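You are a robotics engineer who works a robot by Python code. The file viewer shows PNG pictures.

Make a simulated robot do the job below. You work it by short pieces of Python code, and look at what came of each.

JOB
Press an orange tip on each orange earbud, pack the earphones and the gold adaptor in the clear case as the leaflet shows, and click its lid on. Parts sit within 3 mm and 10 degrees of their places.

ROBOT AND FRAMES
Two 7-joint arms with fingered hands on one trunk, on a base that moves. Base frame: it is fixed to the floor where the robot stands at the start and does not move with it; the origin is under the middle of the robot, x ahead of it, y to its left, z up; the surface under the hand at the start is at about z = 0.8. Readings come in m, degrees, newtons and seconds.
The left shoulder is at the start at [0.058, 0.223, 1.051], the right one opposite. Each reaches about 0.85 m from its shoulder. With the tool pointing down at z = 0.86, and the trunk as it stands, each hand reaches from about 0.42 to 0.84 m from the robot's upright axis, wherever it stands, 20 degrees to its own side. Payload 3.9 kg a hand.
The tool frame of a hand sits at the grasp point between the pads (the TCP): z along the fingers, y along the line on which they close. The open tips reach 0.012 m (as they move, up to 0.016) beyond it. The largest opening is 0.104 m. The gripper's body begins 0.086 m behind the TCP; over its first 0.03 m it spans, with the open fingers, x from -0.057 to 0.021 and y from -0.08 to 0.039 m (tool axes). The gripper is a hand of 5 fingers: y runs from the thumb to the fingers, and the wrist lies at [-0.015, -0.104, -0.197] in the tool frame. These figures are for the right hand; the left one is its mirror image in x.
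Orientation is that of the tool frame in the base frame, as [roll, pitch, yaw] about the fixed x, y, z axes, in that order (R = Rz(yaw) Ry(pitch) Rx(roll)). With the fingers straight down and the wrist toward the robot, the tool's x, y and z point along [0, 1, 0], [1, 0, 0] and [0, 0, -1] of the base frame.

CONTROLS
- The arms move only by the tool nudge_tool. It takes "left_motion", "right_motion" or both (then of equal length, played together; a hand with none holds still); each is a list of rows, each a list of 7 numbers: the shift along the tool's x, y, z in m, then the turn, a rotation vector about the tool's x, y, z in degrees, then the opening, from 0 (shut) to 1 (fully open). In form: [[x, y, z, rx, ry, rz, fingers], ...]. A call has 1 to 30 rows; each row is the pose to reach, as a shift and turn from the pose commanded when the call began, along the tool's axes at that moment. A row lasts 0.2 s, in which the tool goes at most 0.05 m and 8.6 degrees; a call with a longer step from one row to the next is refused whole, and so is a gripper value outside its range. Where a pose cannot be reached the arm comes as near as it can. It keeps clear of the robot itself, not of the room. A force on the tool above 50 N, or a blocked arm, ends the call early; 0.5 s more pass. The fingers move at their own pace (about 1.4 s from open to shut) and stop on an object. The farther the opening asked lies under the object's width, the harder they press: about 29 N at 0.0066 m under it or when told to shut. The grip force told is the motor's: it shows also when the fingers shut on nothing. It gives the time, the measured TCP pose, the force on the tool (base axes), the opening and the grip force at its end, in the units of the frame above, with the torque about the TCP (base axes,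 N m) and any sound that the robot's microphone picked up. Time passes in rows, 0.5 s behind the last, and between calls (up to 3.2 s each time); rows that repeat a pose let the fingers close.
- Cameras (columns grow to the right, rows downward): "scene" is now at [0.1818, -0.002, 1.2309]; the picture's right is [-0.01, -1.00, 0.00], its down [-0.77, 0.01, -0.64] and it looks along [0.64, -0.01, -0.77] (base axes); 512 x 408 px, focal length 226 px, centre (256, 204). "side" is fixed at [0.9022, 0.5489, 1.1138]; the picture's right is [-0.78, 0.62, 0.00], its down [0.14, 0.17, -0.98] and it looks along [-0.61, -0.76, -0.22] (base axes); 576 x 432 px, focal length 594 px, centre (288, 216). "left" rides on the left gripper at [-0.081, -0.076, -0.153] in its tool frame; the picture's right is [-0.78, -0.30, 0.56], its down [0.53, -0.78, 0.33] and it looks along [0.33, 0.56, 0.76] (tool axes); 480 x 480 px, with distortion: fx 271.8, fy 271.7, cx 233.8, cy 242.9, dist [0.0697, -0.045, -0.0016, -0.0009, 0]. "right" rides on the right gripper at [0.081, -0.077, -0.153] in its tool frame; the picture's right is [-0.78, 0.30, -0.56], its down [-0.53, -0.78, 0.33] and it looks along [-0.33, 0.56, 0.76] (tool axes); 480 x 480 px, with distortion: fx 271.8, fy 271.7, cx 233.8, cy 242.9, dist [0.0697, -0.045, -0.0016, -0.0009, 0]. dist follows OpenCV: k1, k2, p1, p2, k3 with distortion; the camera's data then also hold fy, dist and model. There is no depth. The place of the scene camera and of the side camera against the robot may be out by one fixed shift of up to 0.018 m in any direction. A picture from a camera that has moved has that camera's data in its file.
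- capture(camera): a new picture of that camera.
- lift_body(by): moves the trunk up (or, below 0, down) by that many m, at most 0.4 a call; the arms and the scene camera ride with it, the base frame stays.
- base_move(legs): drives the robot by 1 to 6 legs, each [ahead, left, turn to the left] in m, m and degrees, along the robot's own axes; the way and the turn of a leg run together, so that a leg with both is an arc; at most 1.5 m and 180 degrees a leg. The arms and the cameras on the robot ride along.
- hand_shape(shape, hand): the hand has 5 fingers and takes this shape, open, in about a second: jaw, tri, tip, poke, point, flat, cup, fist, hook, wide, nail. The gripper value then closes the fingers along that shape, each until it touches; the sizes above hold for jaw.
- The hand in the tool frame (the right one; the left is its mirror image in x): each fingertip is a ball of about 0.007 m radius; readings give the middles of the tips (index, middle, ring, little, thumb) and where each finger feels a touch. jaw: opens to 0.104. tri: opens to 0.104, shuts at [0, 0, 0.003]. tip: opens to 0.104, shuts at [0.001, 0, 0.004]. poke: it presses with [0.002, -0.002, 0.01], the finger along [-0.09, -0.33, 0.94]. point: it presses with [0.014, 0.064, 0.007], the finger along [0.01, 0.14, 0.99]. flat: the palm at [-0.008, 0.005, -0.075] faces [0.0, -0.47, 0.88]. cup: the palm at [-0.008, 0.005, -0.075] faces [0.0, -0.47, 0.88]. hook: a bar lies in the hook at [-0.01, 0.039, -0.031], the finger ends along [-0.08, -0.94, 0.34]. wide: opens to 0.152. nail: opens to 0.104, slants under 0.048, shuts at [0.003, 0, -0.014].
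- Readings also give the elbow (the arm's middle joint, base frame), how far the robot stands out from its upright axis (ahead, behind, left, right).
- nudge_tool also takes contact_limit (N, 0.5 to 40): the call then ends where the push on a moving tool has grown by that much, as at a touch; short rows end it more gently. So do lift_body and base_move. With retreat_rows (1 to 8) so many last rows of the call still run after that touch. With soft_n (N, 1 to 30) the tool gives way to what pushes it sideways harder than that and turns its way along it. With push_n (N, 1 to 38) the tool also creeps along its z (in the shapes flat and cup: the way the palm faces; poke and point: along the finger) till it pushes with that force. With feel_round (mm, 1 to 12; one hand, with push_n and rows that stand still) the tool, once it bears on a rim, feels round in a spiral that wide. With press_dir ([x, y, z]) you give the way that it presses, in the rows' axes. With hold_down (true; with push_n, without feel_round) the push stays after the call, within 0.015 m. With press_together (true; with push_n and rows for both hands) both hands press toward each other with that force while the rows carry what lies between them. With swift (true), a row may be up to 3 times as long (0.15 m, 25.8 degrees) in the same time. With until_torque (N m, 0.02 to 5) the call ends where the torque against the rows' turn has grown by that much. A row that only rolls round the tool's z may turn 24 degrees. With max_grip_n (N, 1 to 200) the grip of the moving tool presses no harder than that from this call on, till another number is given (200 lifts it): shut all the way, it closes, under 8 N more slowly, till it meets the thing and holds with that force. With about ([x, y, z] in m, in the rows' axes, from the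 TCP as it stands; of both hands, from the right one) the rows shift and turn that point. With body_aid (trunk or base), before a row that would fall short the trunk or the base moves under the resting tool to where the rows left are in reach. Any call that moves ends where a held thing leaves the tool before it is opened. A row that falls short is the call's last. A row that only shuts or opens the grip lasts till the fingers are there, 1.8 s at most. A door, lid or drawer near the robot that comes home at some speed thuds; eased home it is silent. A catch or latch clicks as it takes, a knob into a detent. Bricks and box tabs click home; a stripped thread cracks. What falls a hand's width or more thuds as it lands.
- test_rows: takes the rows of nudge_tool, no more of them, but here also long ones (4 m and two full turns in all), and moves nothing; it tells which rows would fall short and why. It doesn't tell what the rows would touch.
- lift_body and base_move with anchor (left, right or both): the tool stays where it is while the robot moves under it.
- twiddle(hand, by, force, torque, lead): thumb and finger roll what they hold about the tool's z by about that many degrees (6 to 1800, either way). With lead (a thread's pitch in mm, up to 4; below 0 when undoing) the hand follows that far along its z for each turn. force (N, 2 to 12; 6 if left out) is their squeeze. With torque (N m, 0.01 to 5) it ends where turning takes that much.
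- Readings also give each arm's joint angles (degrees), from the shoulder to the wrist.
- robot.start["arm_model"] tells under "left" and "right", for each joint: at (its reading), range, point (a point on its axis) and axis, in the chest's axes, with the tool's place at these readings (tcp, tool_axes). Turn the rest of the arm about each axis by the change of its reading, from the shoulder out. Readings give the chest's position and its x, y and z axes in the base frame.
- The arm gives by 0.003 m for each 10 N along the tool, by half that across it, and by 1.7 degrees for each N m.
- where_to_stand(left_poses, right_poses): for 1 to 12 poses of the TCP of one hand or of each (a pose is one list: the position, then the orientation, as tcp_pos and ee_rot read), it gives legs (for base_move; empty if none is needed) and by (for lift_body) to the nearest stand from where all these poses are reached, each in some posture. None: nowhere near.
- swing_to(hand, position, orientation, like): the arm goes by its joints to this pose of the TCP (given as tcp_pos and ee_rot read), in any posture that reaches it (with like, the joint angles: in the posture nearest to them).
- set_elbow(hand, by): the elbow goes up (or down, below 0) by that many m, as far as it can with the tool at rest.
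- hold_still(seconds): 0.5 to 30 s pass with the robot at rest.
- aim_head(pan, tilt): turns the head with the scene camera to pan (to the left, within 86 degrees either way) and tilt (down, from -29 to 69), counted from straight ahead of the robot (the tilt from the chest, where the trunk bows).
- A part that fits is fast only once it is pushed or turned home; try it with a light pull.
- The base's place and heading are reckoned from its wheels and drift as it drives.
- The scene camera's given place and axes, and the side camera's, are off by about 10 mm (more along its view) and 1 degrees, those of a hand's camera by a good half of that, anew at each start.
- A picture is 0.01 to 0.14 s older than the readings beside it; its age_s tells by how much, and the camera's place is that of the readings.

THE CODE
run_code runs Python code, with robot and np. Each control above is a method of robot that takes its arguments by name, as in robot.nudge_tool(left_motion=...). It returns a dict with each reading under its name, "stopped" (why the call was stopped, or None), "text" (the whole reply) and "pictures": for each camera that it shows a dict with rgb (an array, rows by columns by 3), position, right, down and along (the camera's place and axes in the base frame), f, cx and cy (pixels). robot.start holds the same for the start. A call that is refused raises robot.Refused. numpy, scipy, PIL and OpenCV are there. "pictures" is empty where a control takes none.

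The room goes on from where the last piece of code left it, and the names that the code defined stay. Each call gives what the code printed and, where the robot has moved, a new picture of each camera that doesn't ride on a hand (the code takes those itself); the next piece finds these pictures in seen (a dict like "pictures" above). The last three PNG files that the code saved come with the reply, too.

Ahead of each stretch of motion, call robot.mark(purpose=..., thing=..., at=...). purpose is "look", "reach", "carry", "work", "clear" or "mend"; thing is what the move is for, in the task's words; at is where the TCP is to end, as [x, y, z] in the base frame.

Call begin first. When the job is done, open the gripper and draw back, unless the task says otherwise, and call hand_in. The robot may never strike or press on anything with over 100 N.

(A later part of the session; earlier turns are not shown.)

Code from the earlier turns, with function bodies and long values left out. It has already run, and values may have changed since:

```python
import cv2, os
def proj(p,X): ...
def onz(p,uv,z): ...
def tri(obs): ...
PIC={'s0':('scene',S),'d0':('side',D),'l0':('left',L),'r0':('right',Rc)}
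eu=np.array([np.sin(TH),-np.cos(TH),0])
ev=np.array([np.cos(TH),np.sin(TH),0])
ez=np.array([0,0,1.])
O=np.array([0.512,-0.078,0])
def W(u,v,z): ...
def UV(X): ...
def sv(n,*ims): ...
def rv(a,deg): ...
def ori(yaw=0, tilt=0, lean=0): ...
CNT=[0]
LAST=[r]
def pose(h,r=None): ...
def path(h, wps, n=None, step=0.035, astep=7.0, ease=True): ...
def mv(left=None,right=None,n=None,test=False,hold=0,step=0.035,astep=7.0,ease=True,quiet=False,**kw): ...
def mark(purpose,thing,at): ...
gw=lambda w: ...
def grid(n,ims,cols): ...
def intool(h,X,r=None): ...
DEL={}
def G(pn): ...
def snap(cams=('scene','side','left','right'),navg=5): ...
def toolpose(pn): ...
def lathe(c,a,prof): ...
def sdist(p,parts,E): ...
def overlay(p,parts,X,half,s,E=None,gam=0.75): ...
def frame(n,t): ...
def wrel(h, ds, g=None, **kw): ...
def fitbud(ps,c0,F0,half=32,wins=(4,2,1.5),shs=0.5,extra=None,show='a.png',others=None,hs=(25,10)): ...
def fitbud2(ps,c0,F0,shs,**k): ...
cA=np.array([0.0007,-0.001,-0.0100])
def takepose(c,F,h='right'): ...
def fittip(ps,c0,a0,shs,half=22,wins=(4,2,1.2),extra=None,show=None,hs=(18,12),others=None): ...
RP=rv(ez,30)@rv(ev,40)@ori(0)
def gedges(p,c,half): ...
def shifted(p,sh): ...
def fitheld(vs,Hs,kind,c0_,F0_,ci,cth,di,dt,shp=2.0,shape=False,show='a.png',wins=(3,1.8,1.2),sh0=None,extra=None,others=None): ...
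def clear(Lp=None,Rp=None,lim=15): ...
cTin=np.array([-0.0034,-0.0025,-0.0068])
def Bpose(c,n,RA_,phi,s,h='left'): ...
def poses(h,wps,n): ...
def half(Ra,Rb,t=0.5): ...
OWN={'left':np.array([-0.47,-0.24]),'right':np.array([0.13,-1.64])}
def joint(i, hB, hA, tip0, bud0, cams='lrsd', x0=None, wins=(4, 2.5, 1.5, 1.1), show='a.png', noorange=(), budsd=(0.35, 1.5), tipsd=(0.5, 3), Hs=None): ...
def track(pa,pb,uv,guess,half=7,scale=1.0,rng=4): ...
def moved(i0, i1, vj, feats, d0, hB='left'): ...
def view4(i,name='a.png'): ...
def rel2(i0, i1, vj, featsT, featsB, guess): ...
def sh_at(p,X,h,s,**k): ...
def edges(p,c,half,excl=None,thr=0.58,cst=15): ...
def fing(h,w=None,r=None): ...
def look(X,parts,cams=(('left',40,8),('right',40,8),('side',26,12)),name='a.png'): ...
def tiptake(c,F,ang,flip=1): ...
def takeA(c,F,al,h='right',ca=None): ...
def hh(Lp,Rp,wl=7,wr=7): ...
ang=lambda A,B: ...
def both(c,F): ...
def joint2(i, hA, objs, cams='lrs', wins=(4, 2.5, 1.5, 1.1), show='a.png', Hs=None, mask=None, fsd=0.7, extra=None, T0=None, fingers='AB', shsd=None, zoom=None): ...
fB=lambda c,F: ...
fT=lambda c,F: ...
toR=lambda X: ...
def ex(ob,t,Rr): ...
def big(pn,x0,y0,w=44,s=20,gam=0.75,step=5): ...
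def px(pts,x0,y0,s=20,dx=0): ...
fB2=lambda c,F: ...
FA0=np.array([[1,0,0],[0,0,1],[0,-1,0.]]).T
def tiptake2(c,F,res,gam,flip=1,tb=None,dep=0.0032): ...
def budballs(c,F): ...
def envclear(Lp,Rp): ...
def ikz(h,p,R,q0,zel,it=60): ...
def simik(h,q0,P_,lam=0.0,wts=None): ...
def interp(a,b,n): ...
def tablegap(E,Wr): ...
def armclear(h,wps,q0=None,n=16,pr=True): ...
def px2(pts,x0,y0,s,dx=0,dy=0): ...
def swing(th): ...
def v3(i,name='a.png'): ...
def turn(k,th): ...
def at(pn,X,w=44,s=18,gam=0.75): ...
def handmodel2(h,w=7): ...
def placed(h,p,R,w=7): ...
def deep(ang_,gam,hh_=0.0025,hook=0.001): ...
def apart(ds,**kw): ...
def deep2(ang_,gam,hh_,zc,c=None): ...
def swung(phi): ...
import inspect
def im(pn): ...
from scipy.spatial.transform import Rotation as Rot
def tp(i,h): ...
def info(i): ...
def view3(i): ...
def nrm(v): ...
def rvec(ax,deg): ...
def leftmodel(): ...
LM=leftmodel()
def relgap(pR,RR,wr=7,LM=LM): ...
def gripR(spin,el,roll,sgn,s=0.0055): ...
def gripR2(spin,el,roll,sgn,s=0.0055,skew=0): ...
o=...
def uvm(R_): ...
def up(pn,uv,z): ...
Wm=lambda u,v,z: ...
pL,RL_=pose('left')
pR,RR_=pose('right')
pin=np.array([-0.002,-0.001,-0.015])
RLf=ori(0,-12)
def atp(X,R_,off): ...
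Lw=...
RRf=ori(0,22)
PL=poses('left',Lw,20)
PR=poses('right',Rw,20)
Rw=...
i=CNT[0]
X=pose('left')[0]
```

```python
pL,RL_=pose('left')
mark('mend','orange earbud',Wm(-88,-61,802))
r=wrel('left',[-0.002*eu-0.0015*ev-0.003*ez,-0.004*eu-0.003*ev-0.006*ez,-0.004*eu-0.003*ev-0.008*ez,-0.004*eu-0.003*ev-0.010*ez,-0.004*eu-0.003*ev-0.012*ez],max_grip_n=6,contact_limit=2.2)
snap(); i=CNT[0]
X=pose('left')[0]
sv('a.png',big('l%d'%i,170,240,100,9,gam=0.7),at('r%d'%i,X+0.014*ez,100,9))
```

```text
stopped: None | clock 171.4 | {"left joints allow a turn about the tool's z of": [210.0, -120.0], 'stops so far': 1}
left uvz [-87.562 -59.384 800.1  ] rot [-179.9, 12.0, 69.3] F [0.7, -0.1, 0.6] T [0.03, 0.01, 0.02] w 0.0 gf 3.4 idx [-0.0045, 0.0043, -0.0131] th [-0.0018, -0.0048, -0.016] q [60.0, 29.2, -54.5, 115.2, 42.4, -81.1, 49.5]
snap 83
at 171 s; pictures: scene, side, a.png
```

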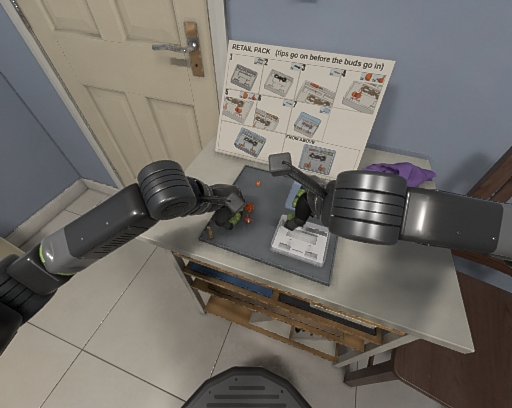

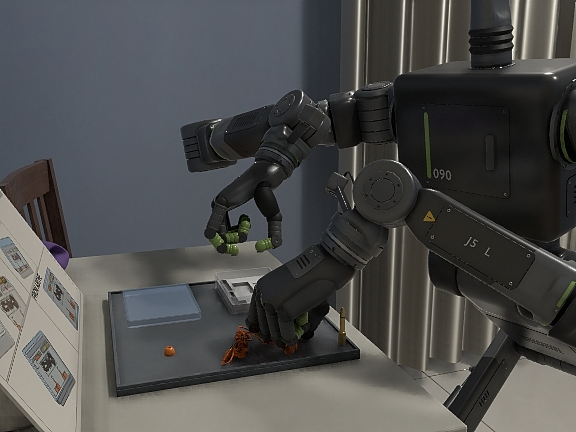

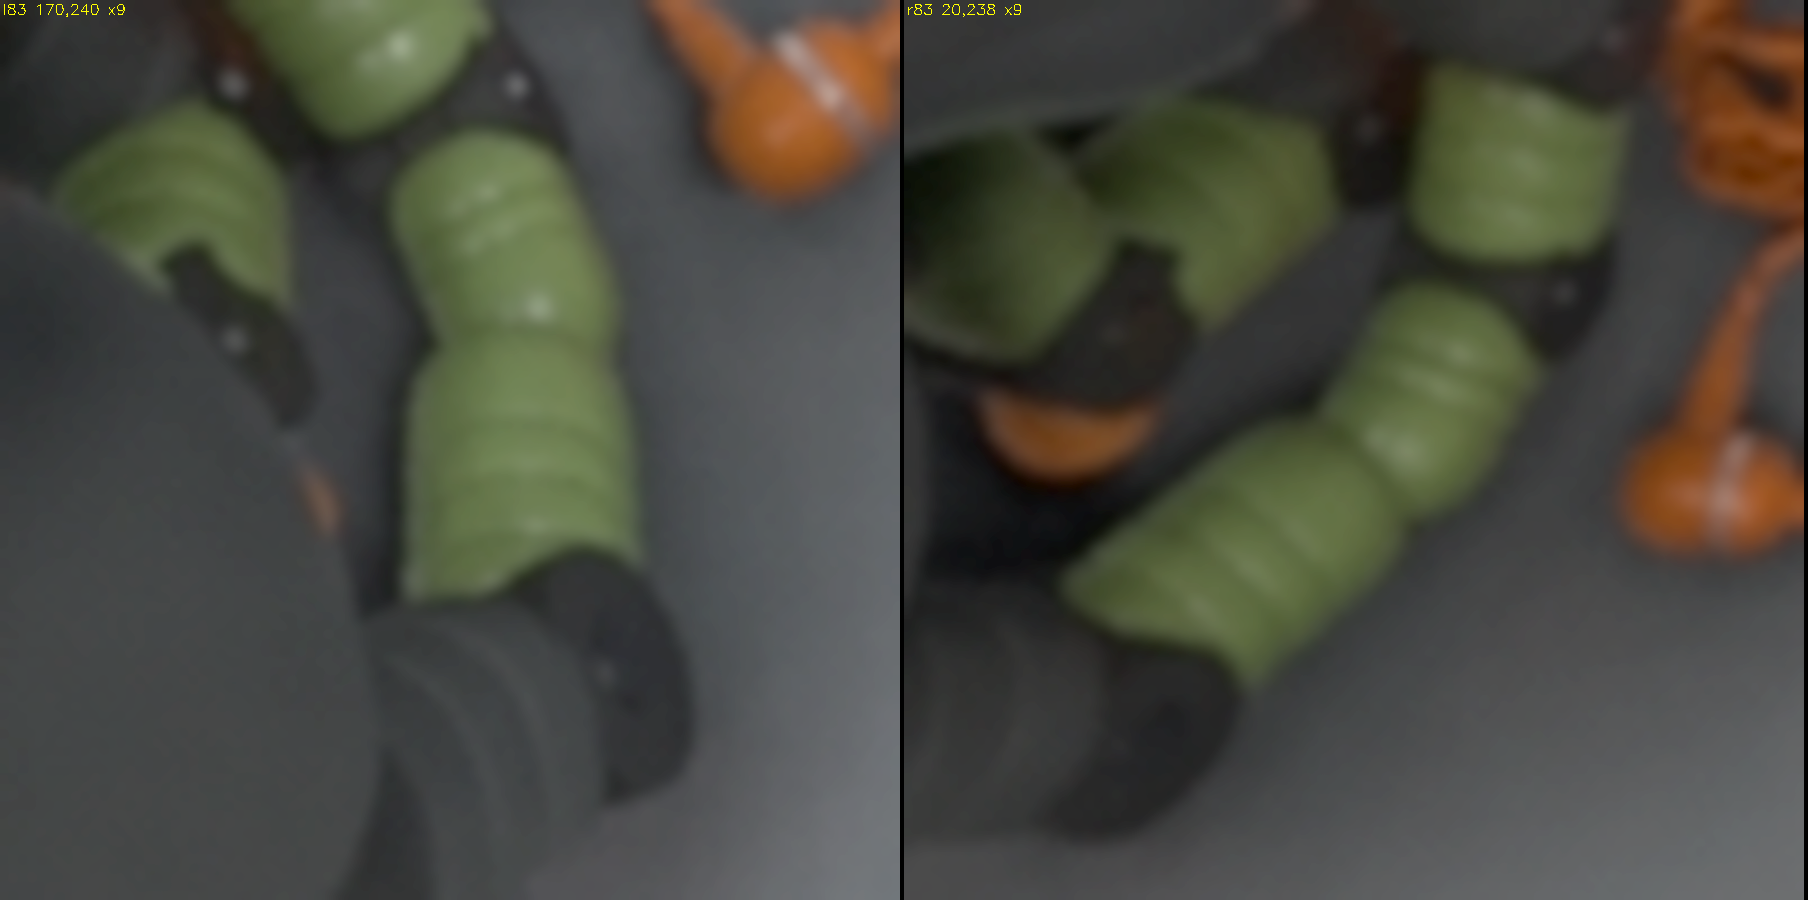

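```python
pL,RL_=pose('left')
tgt=Wm(-135,-72,850)
mark('clear','orange earbud',tgt)
r=mv([(pL+0.02*ez,RL_,0.1),(pL+0.04*ez-0.015*eu,RL_,0.15),(tgt,RL_,0.2)],None,n=6)
snap(navg=10); i=CNT[0]
X=Wm(-110,-55,813)
sv('a.png',at('l%d'%i,X,100,9),at('r%d'%i,X,100,9))
sv('b.png',at('d%d'%i,X,100,9),at('s%d'%i,X,60,15))
```

```text
stopped: None | clock 173.1 | {"left joints allow a turn about the tool's z of": [200.0, -130.0], 'stops so far': 1}
left uvz [-134.8    -73.279  848.8  ] rot [180.0, 12.1, 69.3] F [0.2, -0.9, -0.9] T [0.0, 0.03, 0.02] w 0.0204 gf 0.0 idx [-0.0029, 0.0178, -0.0128] th [-0.0022, -0.0176, -0.015] q [63.9, 35.9, -48.5, 117.9, 52.4, -83.9, 46.3]
snap 84
Traceback (most recent call last):
  File "code173", line 7, in <module>
    sv('a.png',at('l%d'%i,X,100,9),at('r%d'%i,X,100,9))
                                   ~~^^^^^^^^^^^^^^^^^
  File "code128", line 6, in at
    u=proj(G(pn),X)[0]; return big(pn,int(u[0])-w//2,int(u[1])-w//2,w,s,gam)
                               ~~~^^^^^^^^^^^^^^^^^^^^^^^^^^^^^^^^^^^^^^^^^^
  File "code94", line 2, in big
    im=cv2.resize(PIC[pn][1]['rgb'][y0:y0+w,x0:x0+w],None,fx=s,fy=s,interpolation=cv2.INTER_LANCZOS4).astype(float)
       ~~~~~~~~~~^^^^^^^^^^^^^^^^^^^^^^^^^^^^^^^^^^^^^^^^^^^^^^^^^^^^^^^^^^^^^^^^^^^^^^^^^^^^^^^^^^^^
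cv2.error: OpenCV(4.12.0) /io/opencv/modules/imgproc/src/resize.cpp:4208: error: (-215:Assertion failed) !ssize.empty() in function 'resize'
at 173 s; pictures: scene, side
```

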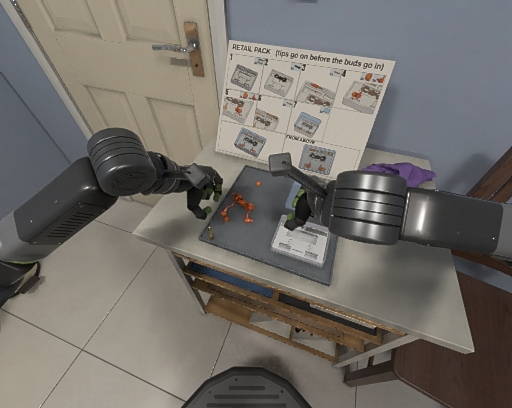

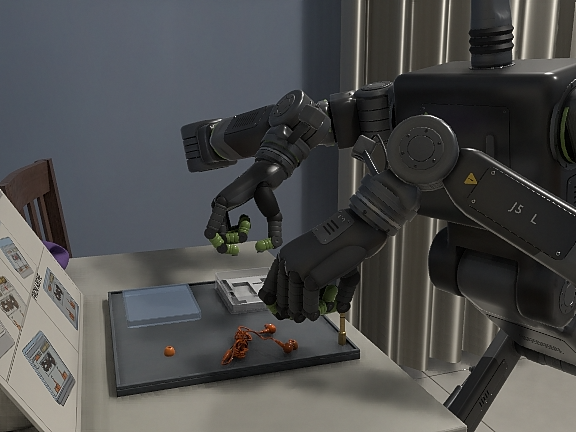

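```python
def at(pn,X,w=44,s=18,gam=0.75):
    u=proj(G(pn),X)[0]; H_,W_=PIC[pn][1]['rgb'].shape[:2]
    return big(pn,int(np.clip(int(u[0])-w//2,0,W_-w)),int(np.clip(int(u[1])-w//2,0,H_-w)),w,s,gam)
i=84
X=Wm(-112,-58,813)
sv('a.png',at('l%d'%i,X,56,17),at('r%d'%i,X,56,17))
sv('b.png',at('d%d'%i,X,40,23),at('s%d'%i,X,30,31))
sv('c.png',cv2.resize(im('l84'),None,fx=2,fy=2,interpolation=cv2.INTER_CUBIC),cv2.resize(im('r84'),None,fx=2,fy=2,interpolation=cv2.INTER_CUBIC))
```

```text
at 173 s; pictures: a.png, b.png, c.png
```

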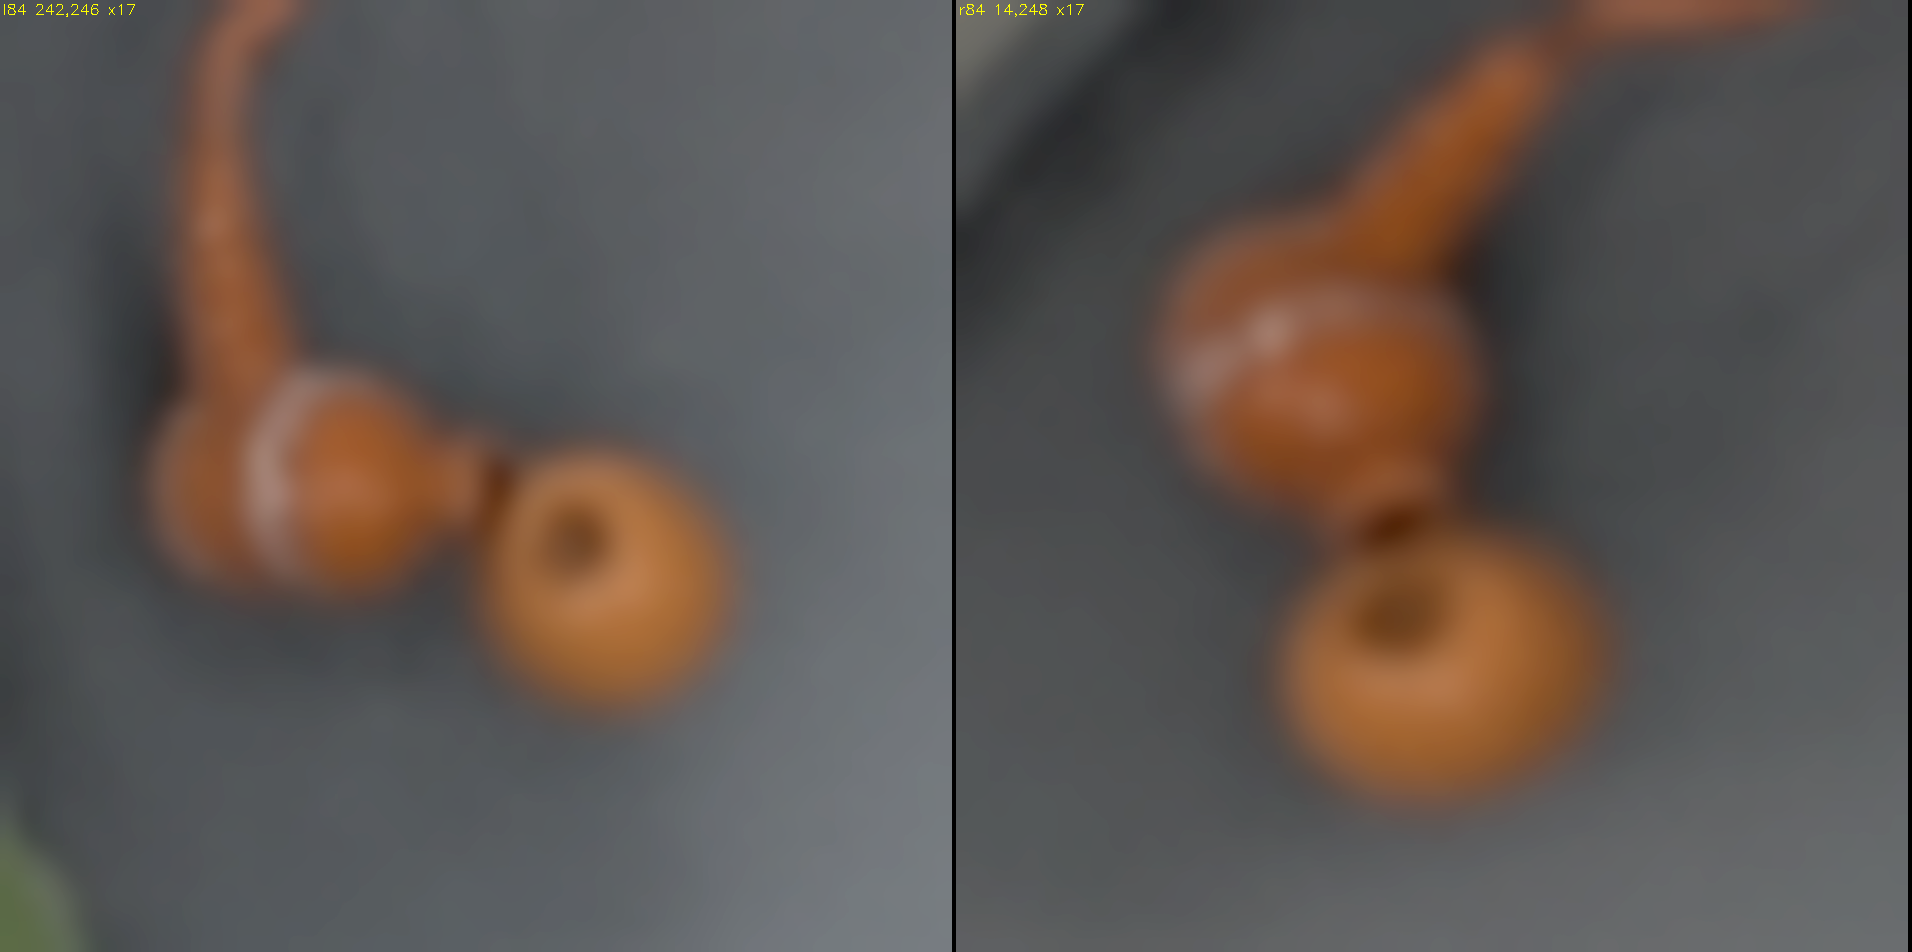

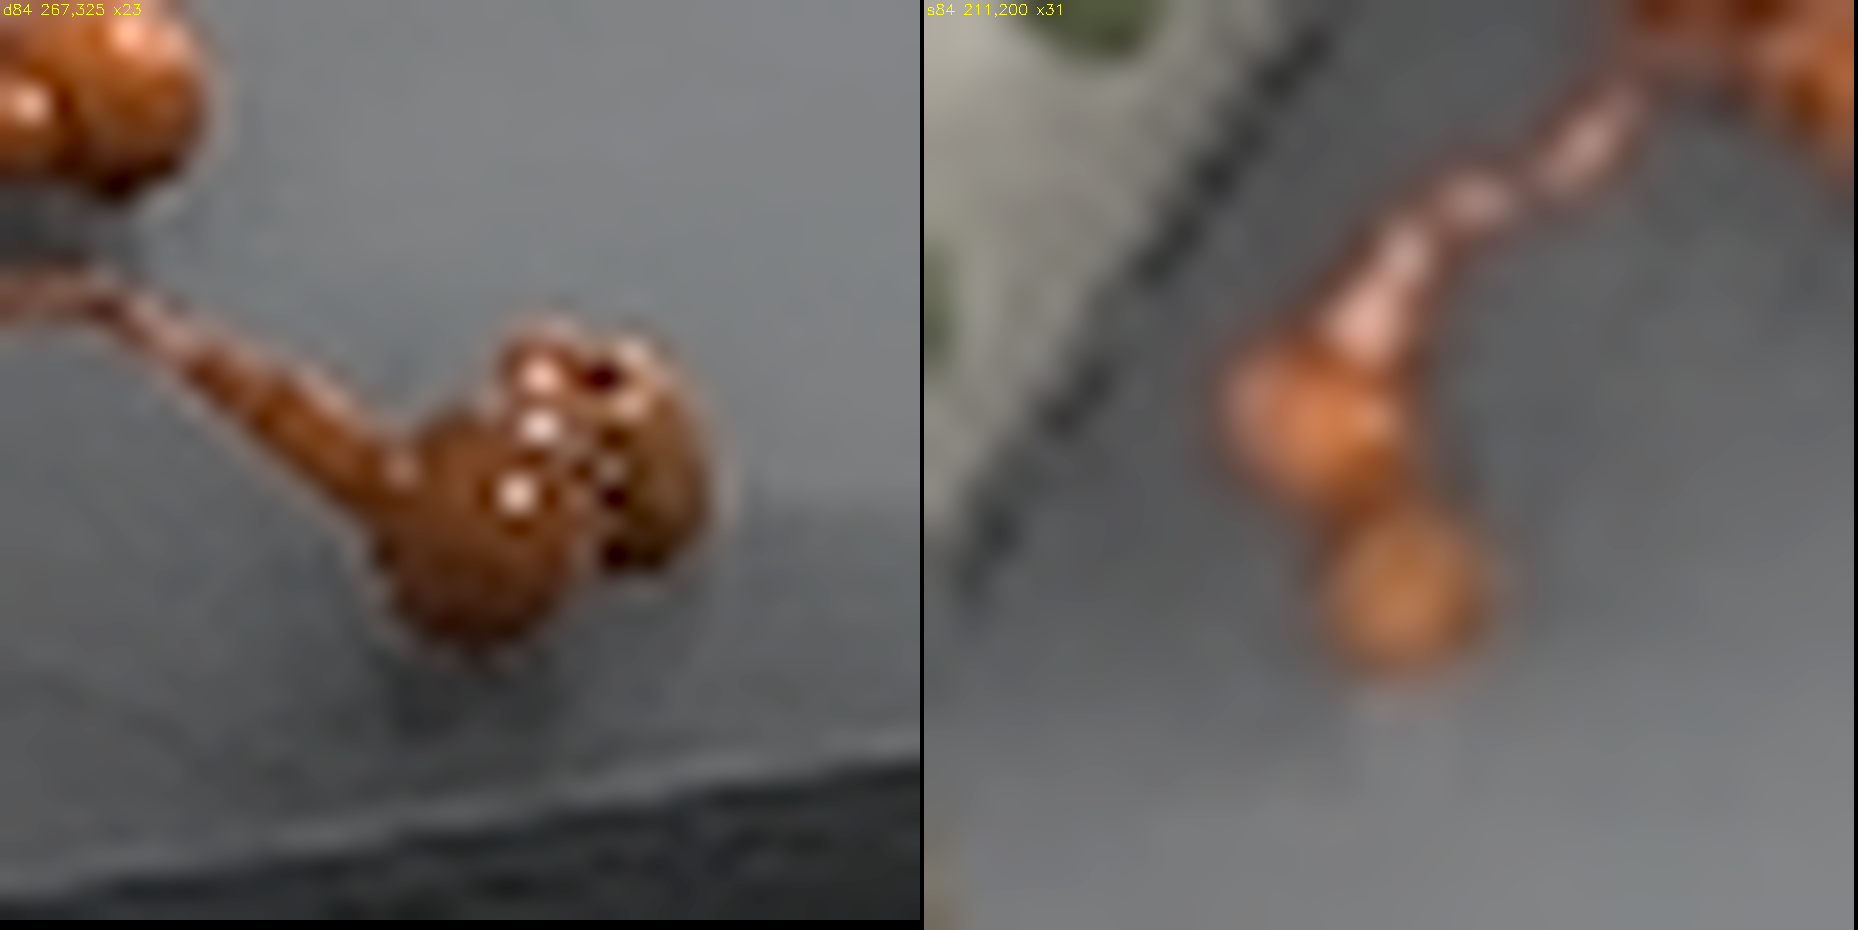

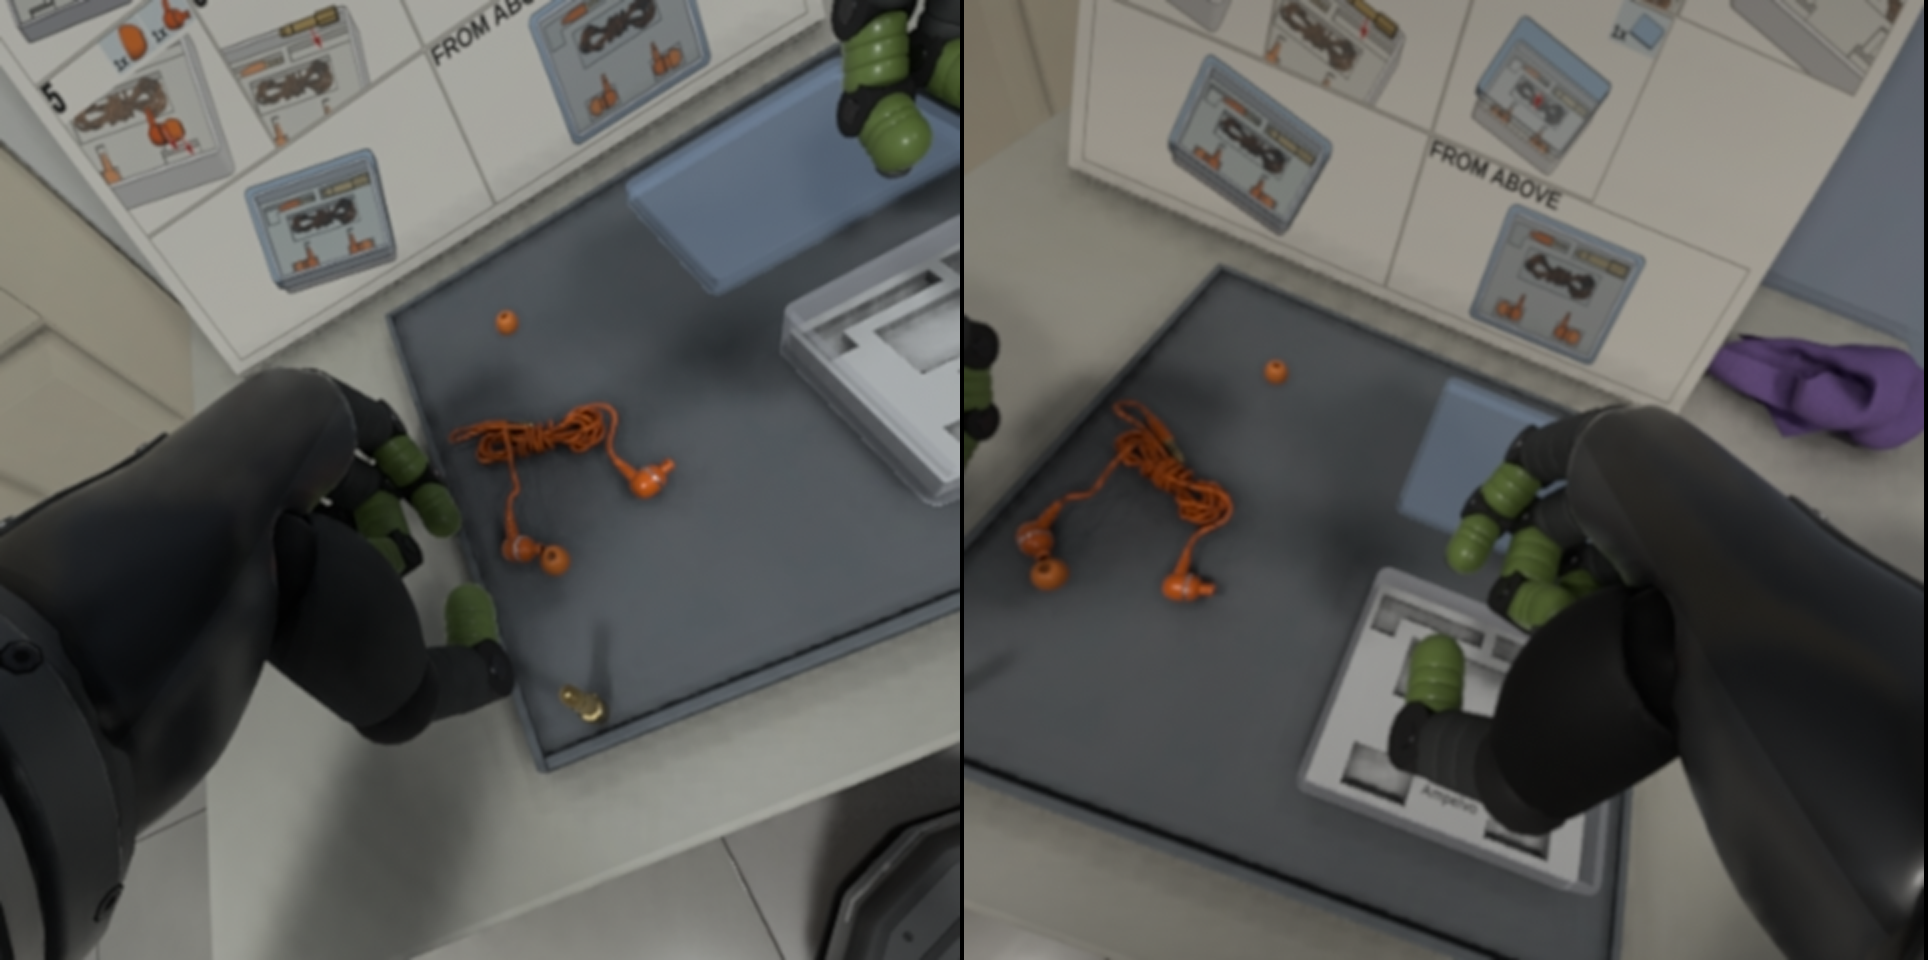

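```python
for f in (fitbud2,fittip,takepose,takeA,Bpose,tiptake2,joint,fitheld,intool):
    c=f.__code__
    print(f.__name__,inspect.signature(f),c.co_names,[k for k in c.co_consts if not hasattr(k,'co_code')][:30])
print(cA*1000,FA0,cTin,RP,sep='\n')
def P(pn,x0,y0,s,px,py,off=0): return (G(pn),(x0+(px-off)/s-0.5,y0+py/s-0.5))
def T3(*o):
    X,e=tri(list(o)); print((UV(X)*1000).round(1),[x.round(1).tolist() for x in e]); return X
# nozzle opening, stem end, tip hole
Xn=T3(P('l84',242,246,17,495,490),P('r84',14,248,17,1398,525,956))
Xh=T3(P('l84',242,246,17,573,540),P('r84',14,248,17,1398,615,956))
Xs=T3(P('l84',242,246,17,215,120),P('r84',14,248,17,1525,60,956),P('d84',267,325,23,200,360))
Xc=T3(P('l84',242,246,17,255,480),P('r84',14,248,17,1290,330,956),P('d84',267,325,23,475,545))
```

```text
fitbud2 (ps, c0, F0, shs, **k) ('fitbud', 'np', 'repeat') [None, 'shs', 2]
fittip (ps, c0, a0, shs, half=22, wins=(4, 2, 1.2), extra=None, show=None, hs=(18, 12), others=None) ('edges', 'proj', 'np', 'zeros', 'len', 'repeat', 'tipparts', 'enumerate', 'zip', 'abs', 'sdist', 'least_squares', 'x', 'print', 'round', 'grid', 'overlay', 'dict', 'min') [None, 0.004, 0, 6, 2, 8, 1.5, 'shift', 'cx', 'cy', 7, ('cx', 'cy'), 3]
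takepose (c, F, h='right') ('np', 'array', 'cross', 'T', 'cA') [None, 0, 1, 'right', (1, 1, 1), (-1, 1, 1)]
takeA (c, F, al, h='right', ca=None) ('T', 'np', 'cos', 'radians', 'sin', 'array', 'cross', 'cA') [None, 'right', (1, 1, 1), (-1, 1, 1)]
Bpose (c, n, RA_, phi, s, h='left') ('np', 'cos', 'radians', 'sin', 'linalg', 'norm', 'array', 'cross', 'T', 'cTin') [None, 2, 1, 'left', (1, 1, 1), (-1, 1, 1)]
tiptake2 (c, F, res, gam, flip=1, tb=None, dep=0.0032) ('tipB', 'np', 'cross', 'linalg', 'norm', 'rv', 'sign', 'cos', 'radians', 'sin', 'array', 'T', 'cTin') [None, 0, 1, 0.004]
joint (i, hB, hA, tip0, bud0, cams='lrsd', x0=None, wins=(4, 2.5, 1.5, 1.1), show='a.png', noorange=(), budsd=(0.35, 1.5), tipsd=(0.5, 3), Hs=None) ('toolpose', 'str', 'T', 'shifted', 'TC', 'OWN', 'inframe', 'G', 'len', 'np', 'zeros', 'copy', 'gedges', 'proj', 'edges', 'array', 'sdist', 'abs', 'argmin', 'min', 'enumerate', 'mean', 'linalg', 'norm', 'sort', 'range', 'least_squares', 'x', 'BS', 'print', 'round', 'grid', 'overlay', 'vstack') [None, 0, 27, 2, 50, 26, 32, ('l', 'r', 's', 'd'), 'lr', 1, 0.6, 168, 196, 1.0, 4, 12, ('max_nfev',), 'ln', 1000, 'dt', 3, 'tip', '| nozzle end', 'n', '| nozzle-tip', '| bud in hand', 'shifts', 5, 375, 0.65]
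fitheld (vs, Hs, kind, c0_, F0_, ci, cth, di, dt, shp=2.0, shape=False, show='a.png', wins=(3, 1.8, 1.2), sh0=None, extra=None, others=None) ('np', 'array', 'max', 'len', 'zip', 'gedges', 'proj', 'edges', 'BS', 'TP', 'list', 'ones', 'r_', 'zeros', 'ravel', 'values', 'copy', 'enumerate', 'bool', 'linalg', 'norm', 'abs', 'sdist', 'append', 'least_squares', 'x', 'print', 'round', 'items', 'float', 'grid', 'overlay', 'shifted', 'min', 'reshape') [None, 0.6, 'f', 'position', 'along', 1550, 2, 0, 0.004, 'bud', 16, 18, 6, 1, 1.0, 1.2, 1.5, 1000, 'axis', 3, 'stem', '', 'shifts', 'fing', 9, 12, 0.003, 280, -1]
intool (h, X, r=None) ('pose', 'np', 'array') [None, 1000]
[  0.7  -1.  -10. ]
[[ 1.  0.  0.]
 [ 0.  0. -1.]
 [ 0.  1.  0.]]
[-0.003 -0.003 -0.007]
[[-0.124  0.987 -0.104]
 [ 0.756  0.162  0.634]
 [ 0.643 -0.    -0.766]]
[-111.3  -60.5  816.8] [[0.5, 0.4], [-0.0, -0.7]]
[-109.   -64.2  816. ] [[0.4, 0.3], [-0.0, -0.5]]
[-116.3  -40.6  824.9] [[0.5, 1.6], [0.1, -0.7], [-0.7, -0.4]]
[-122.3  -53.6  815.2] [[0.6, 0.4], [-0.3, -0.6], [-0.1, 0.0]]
at 173 s; pictures: none, as the robot has not moved
```

```python
def fitw(i,h,objs,cams,**k):
    p,R_=toolpose(h[0]+str(i))
    ob=[[f,R_.T@(c-p),R_.T@F,a,b] for f,c,F,a,b in objs]
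    res=joint2(i,h,ob,cams=cams,fingers='',**k)
    out=[]
    for o in res['ob']:
        o=[x for x in o if not callable(x)]
        c=p+R_@o[0]; F=R_@o[1]; out.append((c,F))
        print('  world',(UV(c)*1000).round(1),uvm(F)[:2].tolist())
    return out
n0=nrm(Xn-Xc); F0=frame(n0,Xs-Xc); c0=Xn-n0*0.0142
ct0=Xh.copy(); ct0[2]=0.8081
o=fitw(84,'left',[(fB2,c0,F0,2,12),(fT,ct0,frame(ez,eu),1.5,4)],'lrd')
cB,FB=o[0]; cT1=o[1][0]
```

```text
Traceback (most recent call last):
  File "code176", line 13, in <module>
    o=fitw(84,'left',[(fB2,c0,F0,2,12),(fT,ct0,frame(ez,eu),1.5,4)],'lrd')
  File "code176", line 4, in fitw
    res=joint2(i,h,ob,cams=cams,fingers='',**k)
  File "code55", line 9, in gedges
    P_=np.vstack([k[:,0] for k in cs if len(k)>25]); ok=(P_.min(1)>4)&(P_[:,0]<m.shape[1]-5)&(P_[:,1]<m.shape[0]-5)
ValueError: need at least one array to concatenate
at 173 s; pictures: none, as the robot has not moved
```

```python
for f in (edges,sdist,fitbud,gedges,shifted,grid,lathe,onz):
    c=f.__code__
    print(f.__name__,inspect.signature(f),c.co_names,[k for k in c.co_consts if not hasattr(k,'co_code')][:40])
g=G('l84'); print(g.keys())
e=edges(g,proj(g,c0)[0],22) if False else None
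print(OWN, DEL.keys())
```

```text
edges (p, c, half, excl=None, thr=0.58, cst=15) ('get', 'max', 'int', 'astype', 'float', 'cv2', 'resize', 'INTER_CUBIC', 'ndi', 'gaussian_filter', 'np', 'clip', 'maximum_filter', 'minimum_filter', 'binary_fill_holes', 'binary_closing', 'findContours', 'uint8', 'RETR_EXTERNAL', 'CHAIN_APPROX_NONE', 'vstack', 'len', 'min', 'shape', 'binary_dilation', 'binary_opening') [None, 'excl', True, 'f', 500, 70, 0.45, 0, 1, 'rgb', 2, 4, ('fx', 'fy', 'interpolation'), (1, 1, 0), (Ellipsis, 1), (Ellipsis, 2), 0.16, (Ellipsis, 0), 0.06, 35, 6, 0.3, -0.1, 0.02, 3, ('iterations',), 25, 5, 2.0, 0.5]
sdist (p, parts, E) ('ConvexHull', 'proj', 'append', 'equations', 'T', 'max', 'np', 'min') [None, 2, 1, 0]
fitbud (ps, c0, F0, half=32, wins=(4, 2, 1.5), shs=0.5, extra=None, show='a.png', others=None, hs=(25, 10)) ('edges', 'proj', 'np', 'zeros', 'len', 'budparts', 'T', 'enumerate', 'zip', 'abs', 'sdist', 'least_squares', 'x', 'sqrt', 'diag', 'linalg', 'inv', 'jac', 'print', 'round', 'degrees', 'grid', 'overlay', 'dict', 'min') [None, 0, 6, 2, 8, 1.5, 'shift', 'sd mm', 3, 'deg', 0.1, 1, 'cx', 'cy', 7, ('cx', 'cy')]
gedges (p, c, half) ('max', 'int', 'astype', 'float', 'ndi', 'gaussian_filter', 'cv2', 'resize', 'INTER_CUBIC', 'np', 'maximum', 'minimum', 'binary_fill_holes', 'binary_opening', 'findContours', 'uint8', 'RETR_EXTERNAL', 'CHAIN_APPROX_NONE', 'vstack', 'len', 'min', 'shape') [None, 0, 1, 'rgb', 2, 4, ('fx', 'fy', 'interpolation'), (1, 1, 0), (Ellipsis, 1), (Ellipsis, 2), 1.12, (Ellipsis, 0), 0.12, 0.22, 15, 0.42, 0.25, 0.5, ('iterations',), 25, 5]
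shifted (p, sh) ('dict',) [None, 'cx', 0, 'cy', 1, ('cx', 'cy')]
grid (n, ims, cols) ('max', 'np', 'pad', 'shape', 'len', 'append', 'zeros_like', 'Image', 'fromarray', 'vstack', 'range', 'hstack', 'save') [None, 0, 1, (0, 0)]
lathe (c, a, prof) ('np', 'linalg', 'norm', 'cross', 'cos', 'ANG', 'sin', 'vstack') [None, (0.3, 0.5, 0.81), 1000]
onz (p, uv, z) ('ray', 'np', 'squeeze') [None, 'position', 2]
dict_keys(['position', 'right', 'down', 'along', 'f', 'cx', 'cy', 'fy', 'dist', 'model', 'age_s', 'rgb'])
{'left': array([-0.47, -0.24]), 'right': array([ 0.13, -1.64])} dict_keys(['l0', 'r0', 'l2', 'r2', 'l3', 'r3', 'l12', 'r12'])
at 173 s; pictures: none, as the robot has not moved
```

```python
from scipy.optimize import least_squares
def fitW(pns,objs,shs=None,wins=(4,2.5,1.5,1.1),extra=None,name='a.png',rad=0.024,pr=True,cams=None):
    ps=[G(k) for k in pns] if cams is None else cams
    if shs is None: shs=[{'l':0.6,'r':0.6,'d':1.5,'s':1.5}[k[0]] for k in pns]
    Xc=np.mean([np.vstack(f(c,F)).mean(0) for f,c,F,a,b in objs],0)
    hs=[int(rad*p['f']/((Xc-p['position'])@np.array(p['along'])))+3 for p in ps]
    Es=[edges(p,proj(p,Xc)[0],h+4) for p,h in zip(ps,hs)]
    no=len(objs)
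    def un(x):
        o=[(c+x[6*k:6*k+3]/1000,Rot.from_rotvec(np.radians(x[6*k+3:6*k+6])).as_matrix()@F) for k,(f,c,F,a,b) in enumerate(objs)]
        parts=sum([list(f(c,F)) for (f,_,_,_,_),(c,F) in zip(objs,o)],[])
        return o,parts,[shifted(p,x[6*no+2*j:6*no+2*j+2]) for j,p in enumerate(ps)]
    x=np.zeros(6*no+2*len(ps)); sd=np.r_[np.concatenate([[a]*3+[b]*3 for f,c,F,a,b in objs]),np.repeat(shs,2)]
    for w_ in wins:
        o,parts,pp=un(x); sel=[E[np.abs(sdist(p,parts,E))<w_] for p,E in zip(pp,Es)]
        def res(x):
            o,parts,pp=un(x)
            r_=[sdist(p,parts,E)*0.8 for p,E in zip(pp,sel) if len(E)]+[x/sd]
            if extra: r_.append(np.atleast_1d(extra(o)))
            return np.concatenate(r_)
        x=least_squares(res,x,max_nfev=12,loss='soft_l1',diff_step=None,x_scale=sd).x
    o,parts,pp=un(x)
    if pr:
        for c,F in o: print('  fit',(UV(c)*1000).round(1),uvm(F)[:2].tolist())
        print('  shifts',x[6*no:].round(1))
    if name: grid(name,[overlay(p,parts,Xc,h,max(2,int(620/(2*h))),E) for p,h,E in zip(pp,hs,sel)],len(pp) if len(pp)<4 else 2)
    return o
o=fitW(['l84','r84','d84'],[(fB2,c0,F0,2,12),(fT,ct0,frame(ez,eu),1.5,4)])
cB,FB=o[0]; cT1=o[1][0]
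```

```text
fit [-121.6  -53.4  815.2] [[0.83, -0.53, 0.2], [0.33, 0.75, 0.57]]
  fit [-108.7  -64.5  808.4] [[-0.0, 0.04, 1.0], [1.0, 0.0, 0.0]]
  shifts [ 0.8  0.1 -0.4 -0.5 -0.1 -0. ]
at 173 s; pictures: a.png
```

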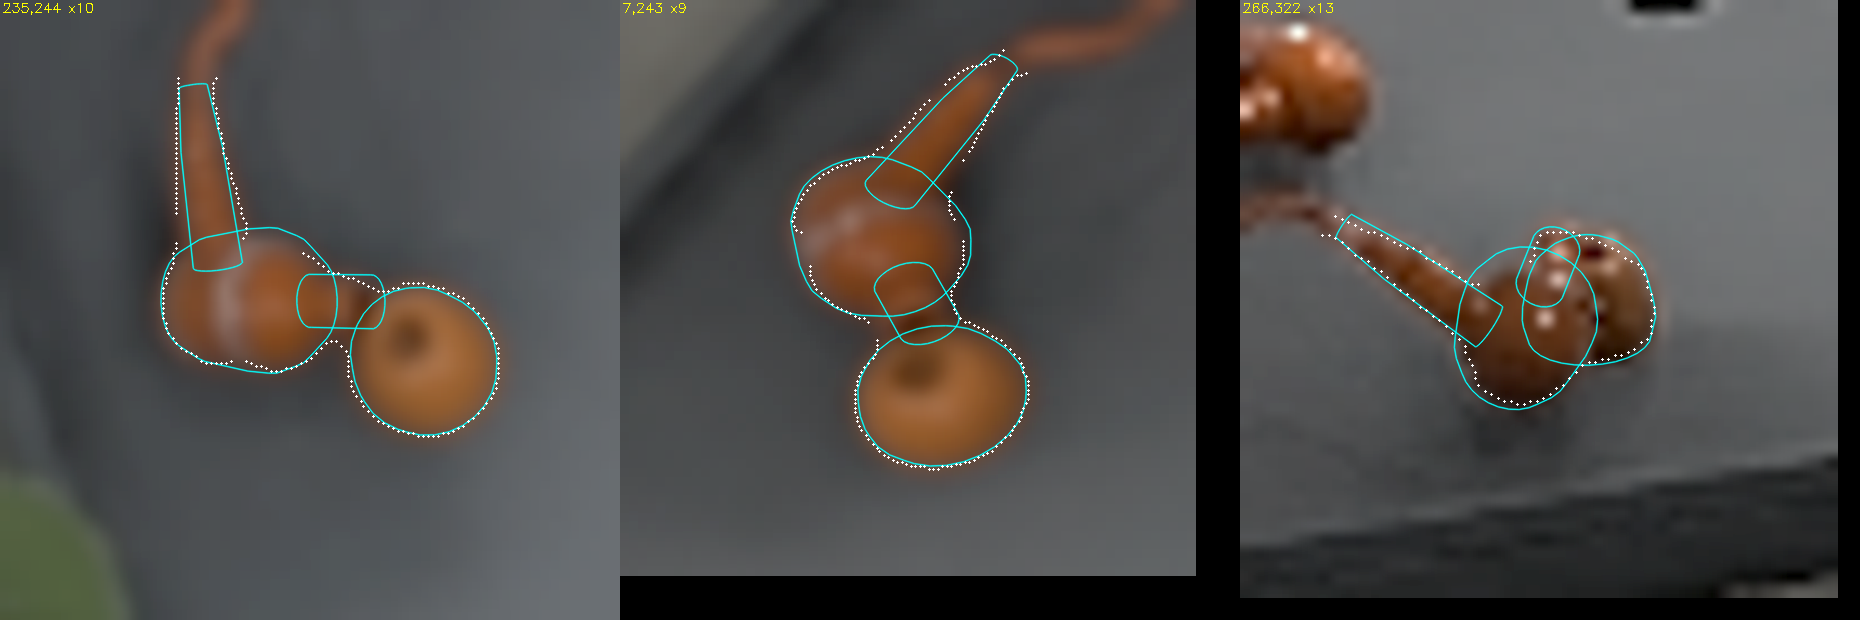

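```python
def holdpose(c,F,al,h,cH=(0.0003,-0.0015,-0.014)):
    n,t=F[:,0],F[:,1]; sg=1 if h=='right' else -1
    z=rvec(n,al)@t; x=sg*n; y=np.cross(z,x); R_=np.c_[x,y,z]
    return c-R_@(np.array(cH)*[sg,1,1]),R_
def stempose(c,F,out,h,ts=0.0145,roll=0,zc=-0.0135):
    # body on the camera side, n toward the thumb; out = body turned outward (deg)
    n,t=F[:,0],F[:,1]; sg=1 if h=='right' else -1
    y=rvec(t,roll)@(-n); x=-sg*t; z=np.cross(x,y)
    R_=np.c_[x,y,z]; R_=rvec(y,sg*out)@R_
    return c+ts*t-R_@np.array([sg*0.003,-0.002,zc]),R_
for out in (-10,0,12,24):
    pS,RS=stempose(np.zeros(3),np.eye(3),out,'right')
    print('out',out,'c in S',(RS.T@(-pS)*1000).round(1))
    for al in (-45,-30,-15,0,15,30,45):
        pH,RH=holdpose(np.zeros(3),np.eye(3),al,'left')
        print('   al',al,[(float(a),k) for a,k in hh((pH,RH),(pS,RS),6,1)],'open',[(float(a),k) for a,k in hh((pH,RH),(pS,RS),16,1)][:1])
```

```text
out -10 c in S [ 17.3  -2.  -16. ]
   al -45 [(-11.3, 'Lcurl-Rindex'), (-8.4, 'Lcurl-Rpalm'), (-6.1, 'Linail-Rthumb')] open [(-11.3, 'Lcurl-Rindex')]
   al -30 [(-7.7, 'Lcurl-Rindex'), (-3.5, 'Linail-Rthumb'), (-2.4, 'Lindex-Rthumb')] open [(-7.7, 'Lcurl-Rindex')]
   al -15 [(-2.3, 'Lcurl-Rindex'), (-1.5, 'Linail-Rthumb'), (0.0, 'Lindex-Rthumb')] open [(-2.3, 'Lcurl-Rindex')]
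   al 0 [(0.5, 'Linail-Rthumb'), (2.3, 'Lindex-Rthumb'), (3.5, 'Ltnail-Rthumb')] open [(3.6, 'Linail-Rthumb')]
   al 15 [(1.3, 'Ltnail-Rthumb'), (2.5, 'Ltnail-Rtnail'), (2.8, 'Linail-Rthumb')] open [(3.3, 'Ltnail-Rtnail')]
   al 30 [(-0.8, 'Ltnail-Rthumb'), (0.2, 'Lthumb-Rtnail'), (0.4, 'Ltnail-Rtnail')] open [(-0.0, 'Ltnail-Rtnail')]
   al 45 [(-2.7, 'Ltnail-Rthumb'), (-2.5, 'Lthumb-Rtnail'), (-1.6, 'Lthumb-Rthumb')] open [(-2.2, 'Lthumb-Rtnail')]
out 0 c in S [ 17.5  -2.  -13.5]
   al -45 [(-8.4, 'Lcurl-Rindex'), (-5.8, 'Linail-Rthumb'), (-4.4, 'Lindex-Rthumb')] open [(-8.4, 'Lcurl-Rindex')]
   al -30 [(-3.9, 'Lcurl-Rindex'), (-3.2, 'Linail-Rthumb'), (-2.1, 'Lindex-Rthumb')] open [(-3.9, 'Lcurl-Rindex')]
   al -15 [(-1.2, 'Linail-Rthumb'), (0.4, 'Lindex-Rthumb'), (2.7, 'Linail-Rindex')] open [(0.6, 'Linail-Rthumb')]
   al 0 [(0.8, 'Linail-Rthumb'), (2.7, 'Lindex-Rthumb'), (3.6, 'Ltnail-Rtnail')] open [(3.9, 'Linail-Rthumb')]
   al 15 [(1.5, 'Ltnail-Rthumb'), (1.9, 'Ltnail-Rtnail'), (2.2, 'Lthumb-Rtnail')] open [(3.2, 'Ltnail-Rtnail')]
   al 30 [(-0.6, 'Ltnail-Rthumb'), (-0.5, 'Ltnail-Rtnail'), (-0.4, 'Lthumb-Rtnail')] open [(0.1, 'Ltnail-Rtnail')]
   al 45 [(-3.1, 'Lthumb-Rtnail'), (-2.5, 'Ltnail-Rthumb'), (-1.4, 'Lthumb-Rthumb')] open [(-2.1, 'Ltnail-Rthumb')]
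out 12 c in S [ 17.2  -2.  -10.5]
   al -45 [(-5.8, 'Lcurl-Rindex'), (-5.5, 'Linail-Rthumb'), (-4.1, 'Lindex-Rthumb')] open [(-5.8, 'Lcurl-Rindex')]
   al -30 [(-2.7, 'Linail-Rthumb'), (-1.7, 'Lindex-Rthumb'), (1.6, 'Linail-Rindex')] open [(-2.4, 'Linail-Rthumb')]
   al -15 [(-0.8, 'Linail-Rthumb'), (0.8, 'Lindex-Rthumb'), (2.8, 'Linail-Rindex')] open [(1.0, 'Linail-Rthumb')]
   al 0 [(1.3, 'Linail-Rthumb'), (2.9, 'Ltnail-Rtnail'), (3.1, 'Lindex-Rthumb')] open [(4.3, 'Linail-Rthumb')]
   al 15 [(0.9, 'Ltnail-Rtnail'), (1.7, 'Ltnail-Rthumb'), (1.8, 'Lthumb-Rtnail')] open [(3.6, 'Ltnail-Rtnail')]
   al 30 [(-0.9, 'Ltnail-Rtnail'), (-0.7, 'Lthumb-Rtnail'), (-0.3, 'Ltnail-Rthumb')] open [(1.0, 'Ltnail-Rtnail')]
   al 45 [(-3.3, 'Lthumb-Rtnail'), (-2.4, 'Ltnail-Rthumb'), (-1.3, 'Lthumb-Rthumb')] open [(-2.1, 'Ltnail-Rthumb')]
out 24 c in S [16.2 -2.  -7.6]
   al -45 [(-5.1, 'Linail-Rthumb'), (-3.7, 'Lindex-Rthumb'), (0.3, 'Linail-Rindex')] open [(-5.0, 'Linail-Rthumb')]
   al -30 [(-2.3, 'Linail-Rthumb'), (-1.3, 'Lindex-Rthumb'), (1.6, 'Linail-Rindex')] open [(-2.0, 'Linail-Rthumb')]
   al -15 [(-0.4, 'Linail-Rthumb'), (1.2, 'Lindex-Rthumb'), (2.8, 'Linail-Rindex')] open [(1.4, 'Linail-Rthumb')]
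   al 0 [(1.7, 'Linail-Rthumb'), (2.8, 'Ltnail-Rtnail'), (3.0, 'Ltnail-Rinail')] open [(4.7, 'Linail-Rthumb')]
   al 15 [(0.6, 'Ltnail-Rtnail'), (1.4, 'Ltnail-Rinail'), (1.8, 'Lthumb-Rtnail')] open [(4.3, 'Ltnail-Rinail')]
   al 30 [(-0.7, 'Ltnail-Rtnail'), (-0.5, 'Lthumb-Rtnail'), (-0.1, 'Ltnail-Rthumb')] open [(1.1, 'Ltnail-Rtnail')]
   al 45 [(-3.0, 'Lthumb-Rtnail'), (-2.3, 'Ltnail-Rthumb'), (-1.3, 'Ltnail-Rtnail')] open [(-2.1, 'Ltnail-Rthumb')]
at 173 s; pictures: none, as the robot has not moved
```

```python
n,t=FB[:,0],FB[:,1]
# roll so that the pinch line is level
rr=min(np.arange(-30,30,0.5),key=lambda a:abs((rvec(t,a)@n)[2])); print('roll',rr)
pS0,RS0=stempose(cB,FB,24,'right',roll=rr)
print(UV(pS0)*1000,uvm(RS0))
pR,RR_=pose('right'); pL,RL_=pose('left')
armclear('right',[(pR,RR_,0),(pS0+0.04*ez,RS0,0),(pS0,RS0,0)])
relc=RS0.T@(cB-pS0); relF=RS0.T@FB
qS=simik('right',LAST[0]['right_joint angles'],poses('right',[(pS0+0.04*ez,RS0,0),(pS0,RS0,0)],16))
print(type(qS),len(qS),qS[-1] if isinstance(qS,list) else [np.shape(x) for x in qS])
mirror=np.diag([1,-1,1.])
RPL=mirror@RP@np.diag([-1,1,1.]); print('RPL',uvm(RPL),np.linalg.det(RPL))
```

```text
roll 14.5
[-116.32   -36.724  810.895] [[-0.4  -0.9  -0.19]
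 [-0.91  0.41  0.  ]
 [ 0.08  0.18 -0.98]]
right forearm-table min 130 (row 0) end 149 | margin min 10 end 32 | elbow z end 1.012 [  92.   20.  -89.  102. -129.   67. -139.]
<class 'list'> 16 (array([  92.268,   19.513,  -89.407,  102.289, -129.24 ,   66.891, -139.321]), array([ 0.371, -0.312,  1.012]), array([ 0.429, -0.015,  1.007]), np.float64(32.67916537158453))
RPL [[-0.75 -0.15 -0.64]
 [-0.2   0.98 -0.  ]
 [ 0.63  0.13 -0.77]] 0.9999999999999996
at 173 s; pictures: none, as the robot has not moved
```

```python
qR0=qS[-1][0]; qL0=np.array(LAST[0]['left_joint angles'])
def interp(a,b,n=10):
    return [(a[0]+(b[0]-a[0])*k/n,half(a[1],b[1],k/n)) for k in range(1,n+1)]
def margin(h,q0,a,b):
    s=simik(h,q0,interp(a,b)); return min(x[3] for x in s),s[-1][3],min(tablegap(x[1],x[2]) for x in s),s[-1][0]
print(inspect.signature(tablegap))
cHo=Wm(-108,-28,868)
res=[]
for az in (-30,-15,0,15,30,45):
    for dn in (25,35,45,55):
        for rl in (-15,0,15):
            t_=rvec(ez,az)@(np.cos(np.radians(dn))*eu-np.sin(np.radians(dn))*ez); n_=rvec(t_,rl)@rvec(ez,az)@(-ev)
            F_=frame(n_,t_); RS=F_@relF.T; pS=cHo-RS@relc
            pH,RH=holdpose(cHo,F_,3,'left')
            mR=margin('right',qR0,(pS0,RS0),(pS,RS)); mL=margin('left',qL0,(pL,RL_),(pH,RH))
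            res.append((az,dn,rl,round(ang(RS0,RS)),round(ang(RL_,RH)),round(ang(RH,RPL)),np.round(mR[:3]).tolist(),np.round(mL[:3]).tolist(),envclear((pH,RH),(pS,RS))))
for r_ in res:
    if r_[6][0]>8 and r_[7][0]>8 and r_[8]>8: print(r_)
print(hh((pH,RH),(pS,RS),6,1))
```

```text
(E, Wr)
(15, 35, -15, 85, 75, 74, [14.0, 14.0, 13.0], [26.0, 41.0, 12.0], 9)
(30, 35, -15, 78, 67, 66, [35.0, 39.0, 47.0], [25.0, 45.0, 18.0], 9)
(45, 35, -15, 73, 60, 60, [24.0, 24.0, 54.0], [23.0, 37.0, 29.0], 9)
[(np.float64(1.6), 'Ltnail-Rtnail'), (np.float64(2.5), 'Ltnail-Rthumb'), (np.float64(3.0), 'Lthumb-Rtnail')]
at 173 s; pictures: none, as the robot has not moved
```

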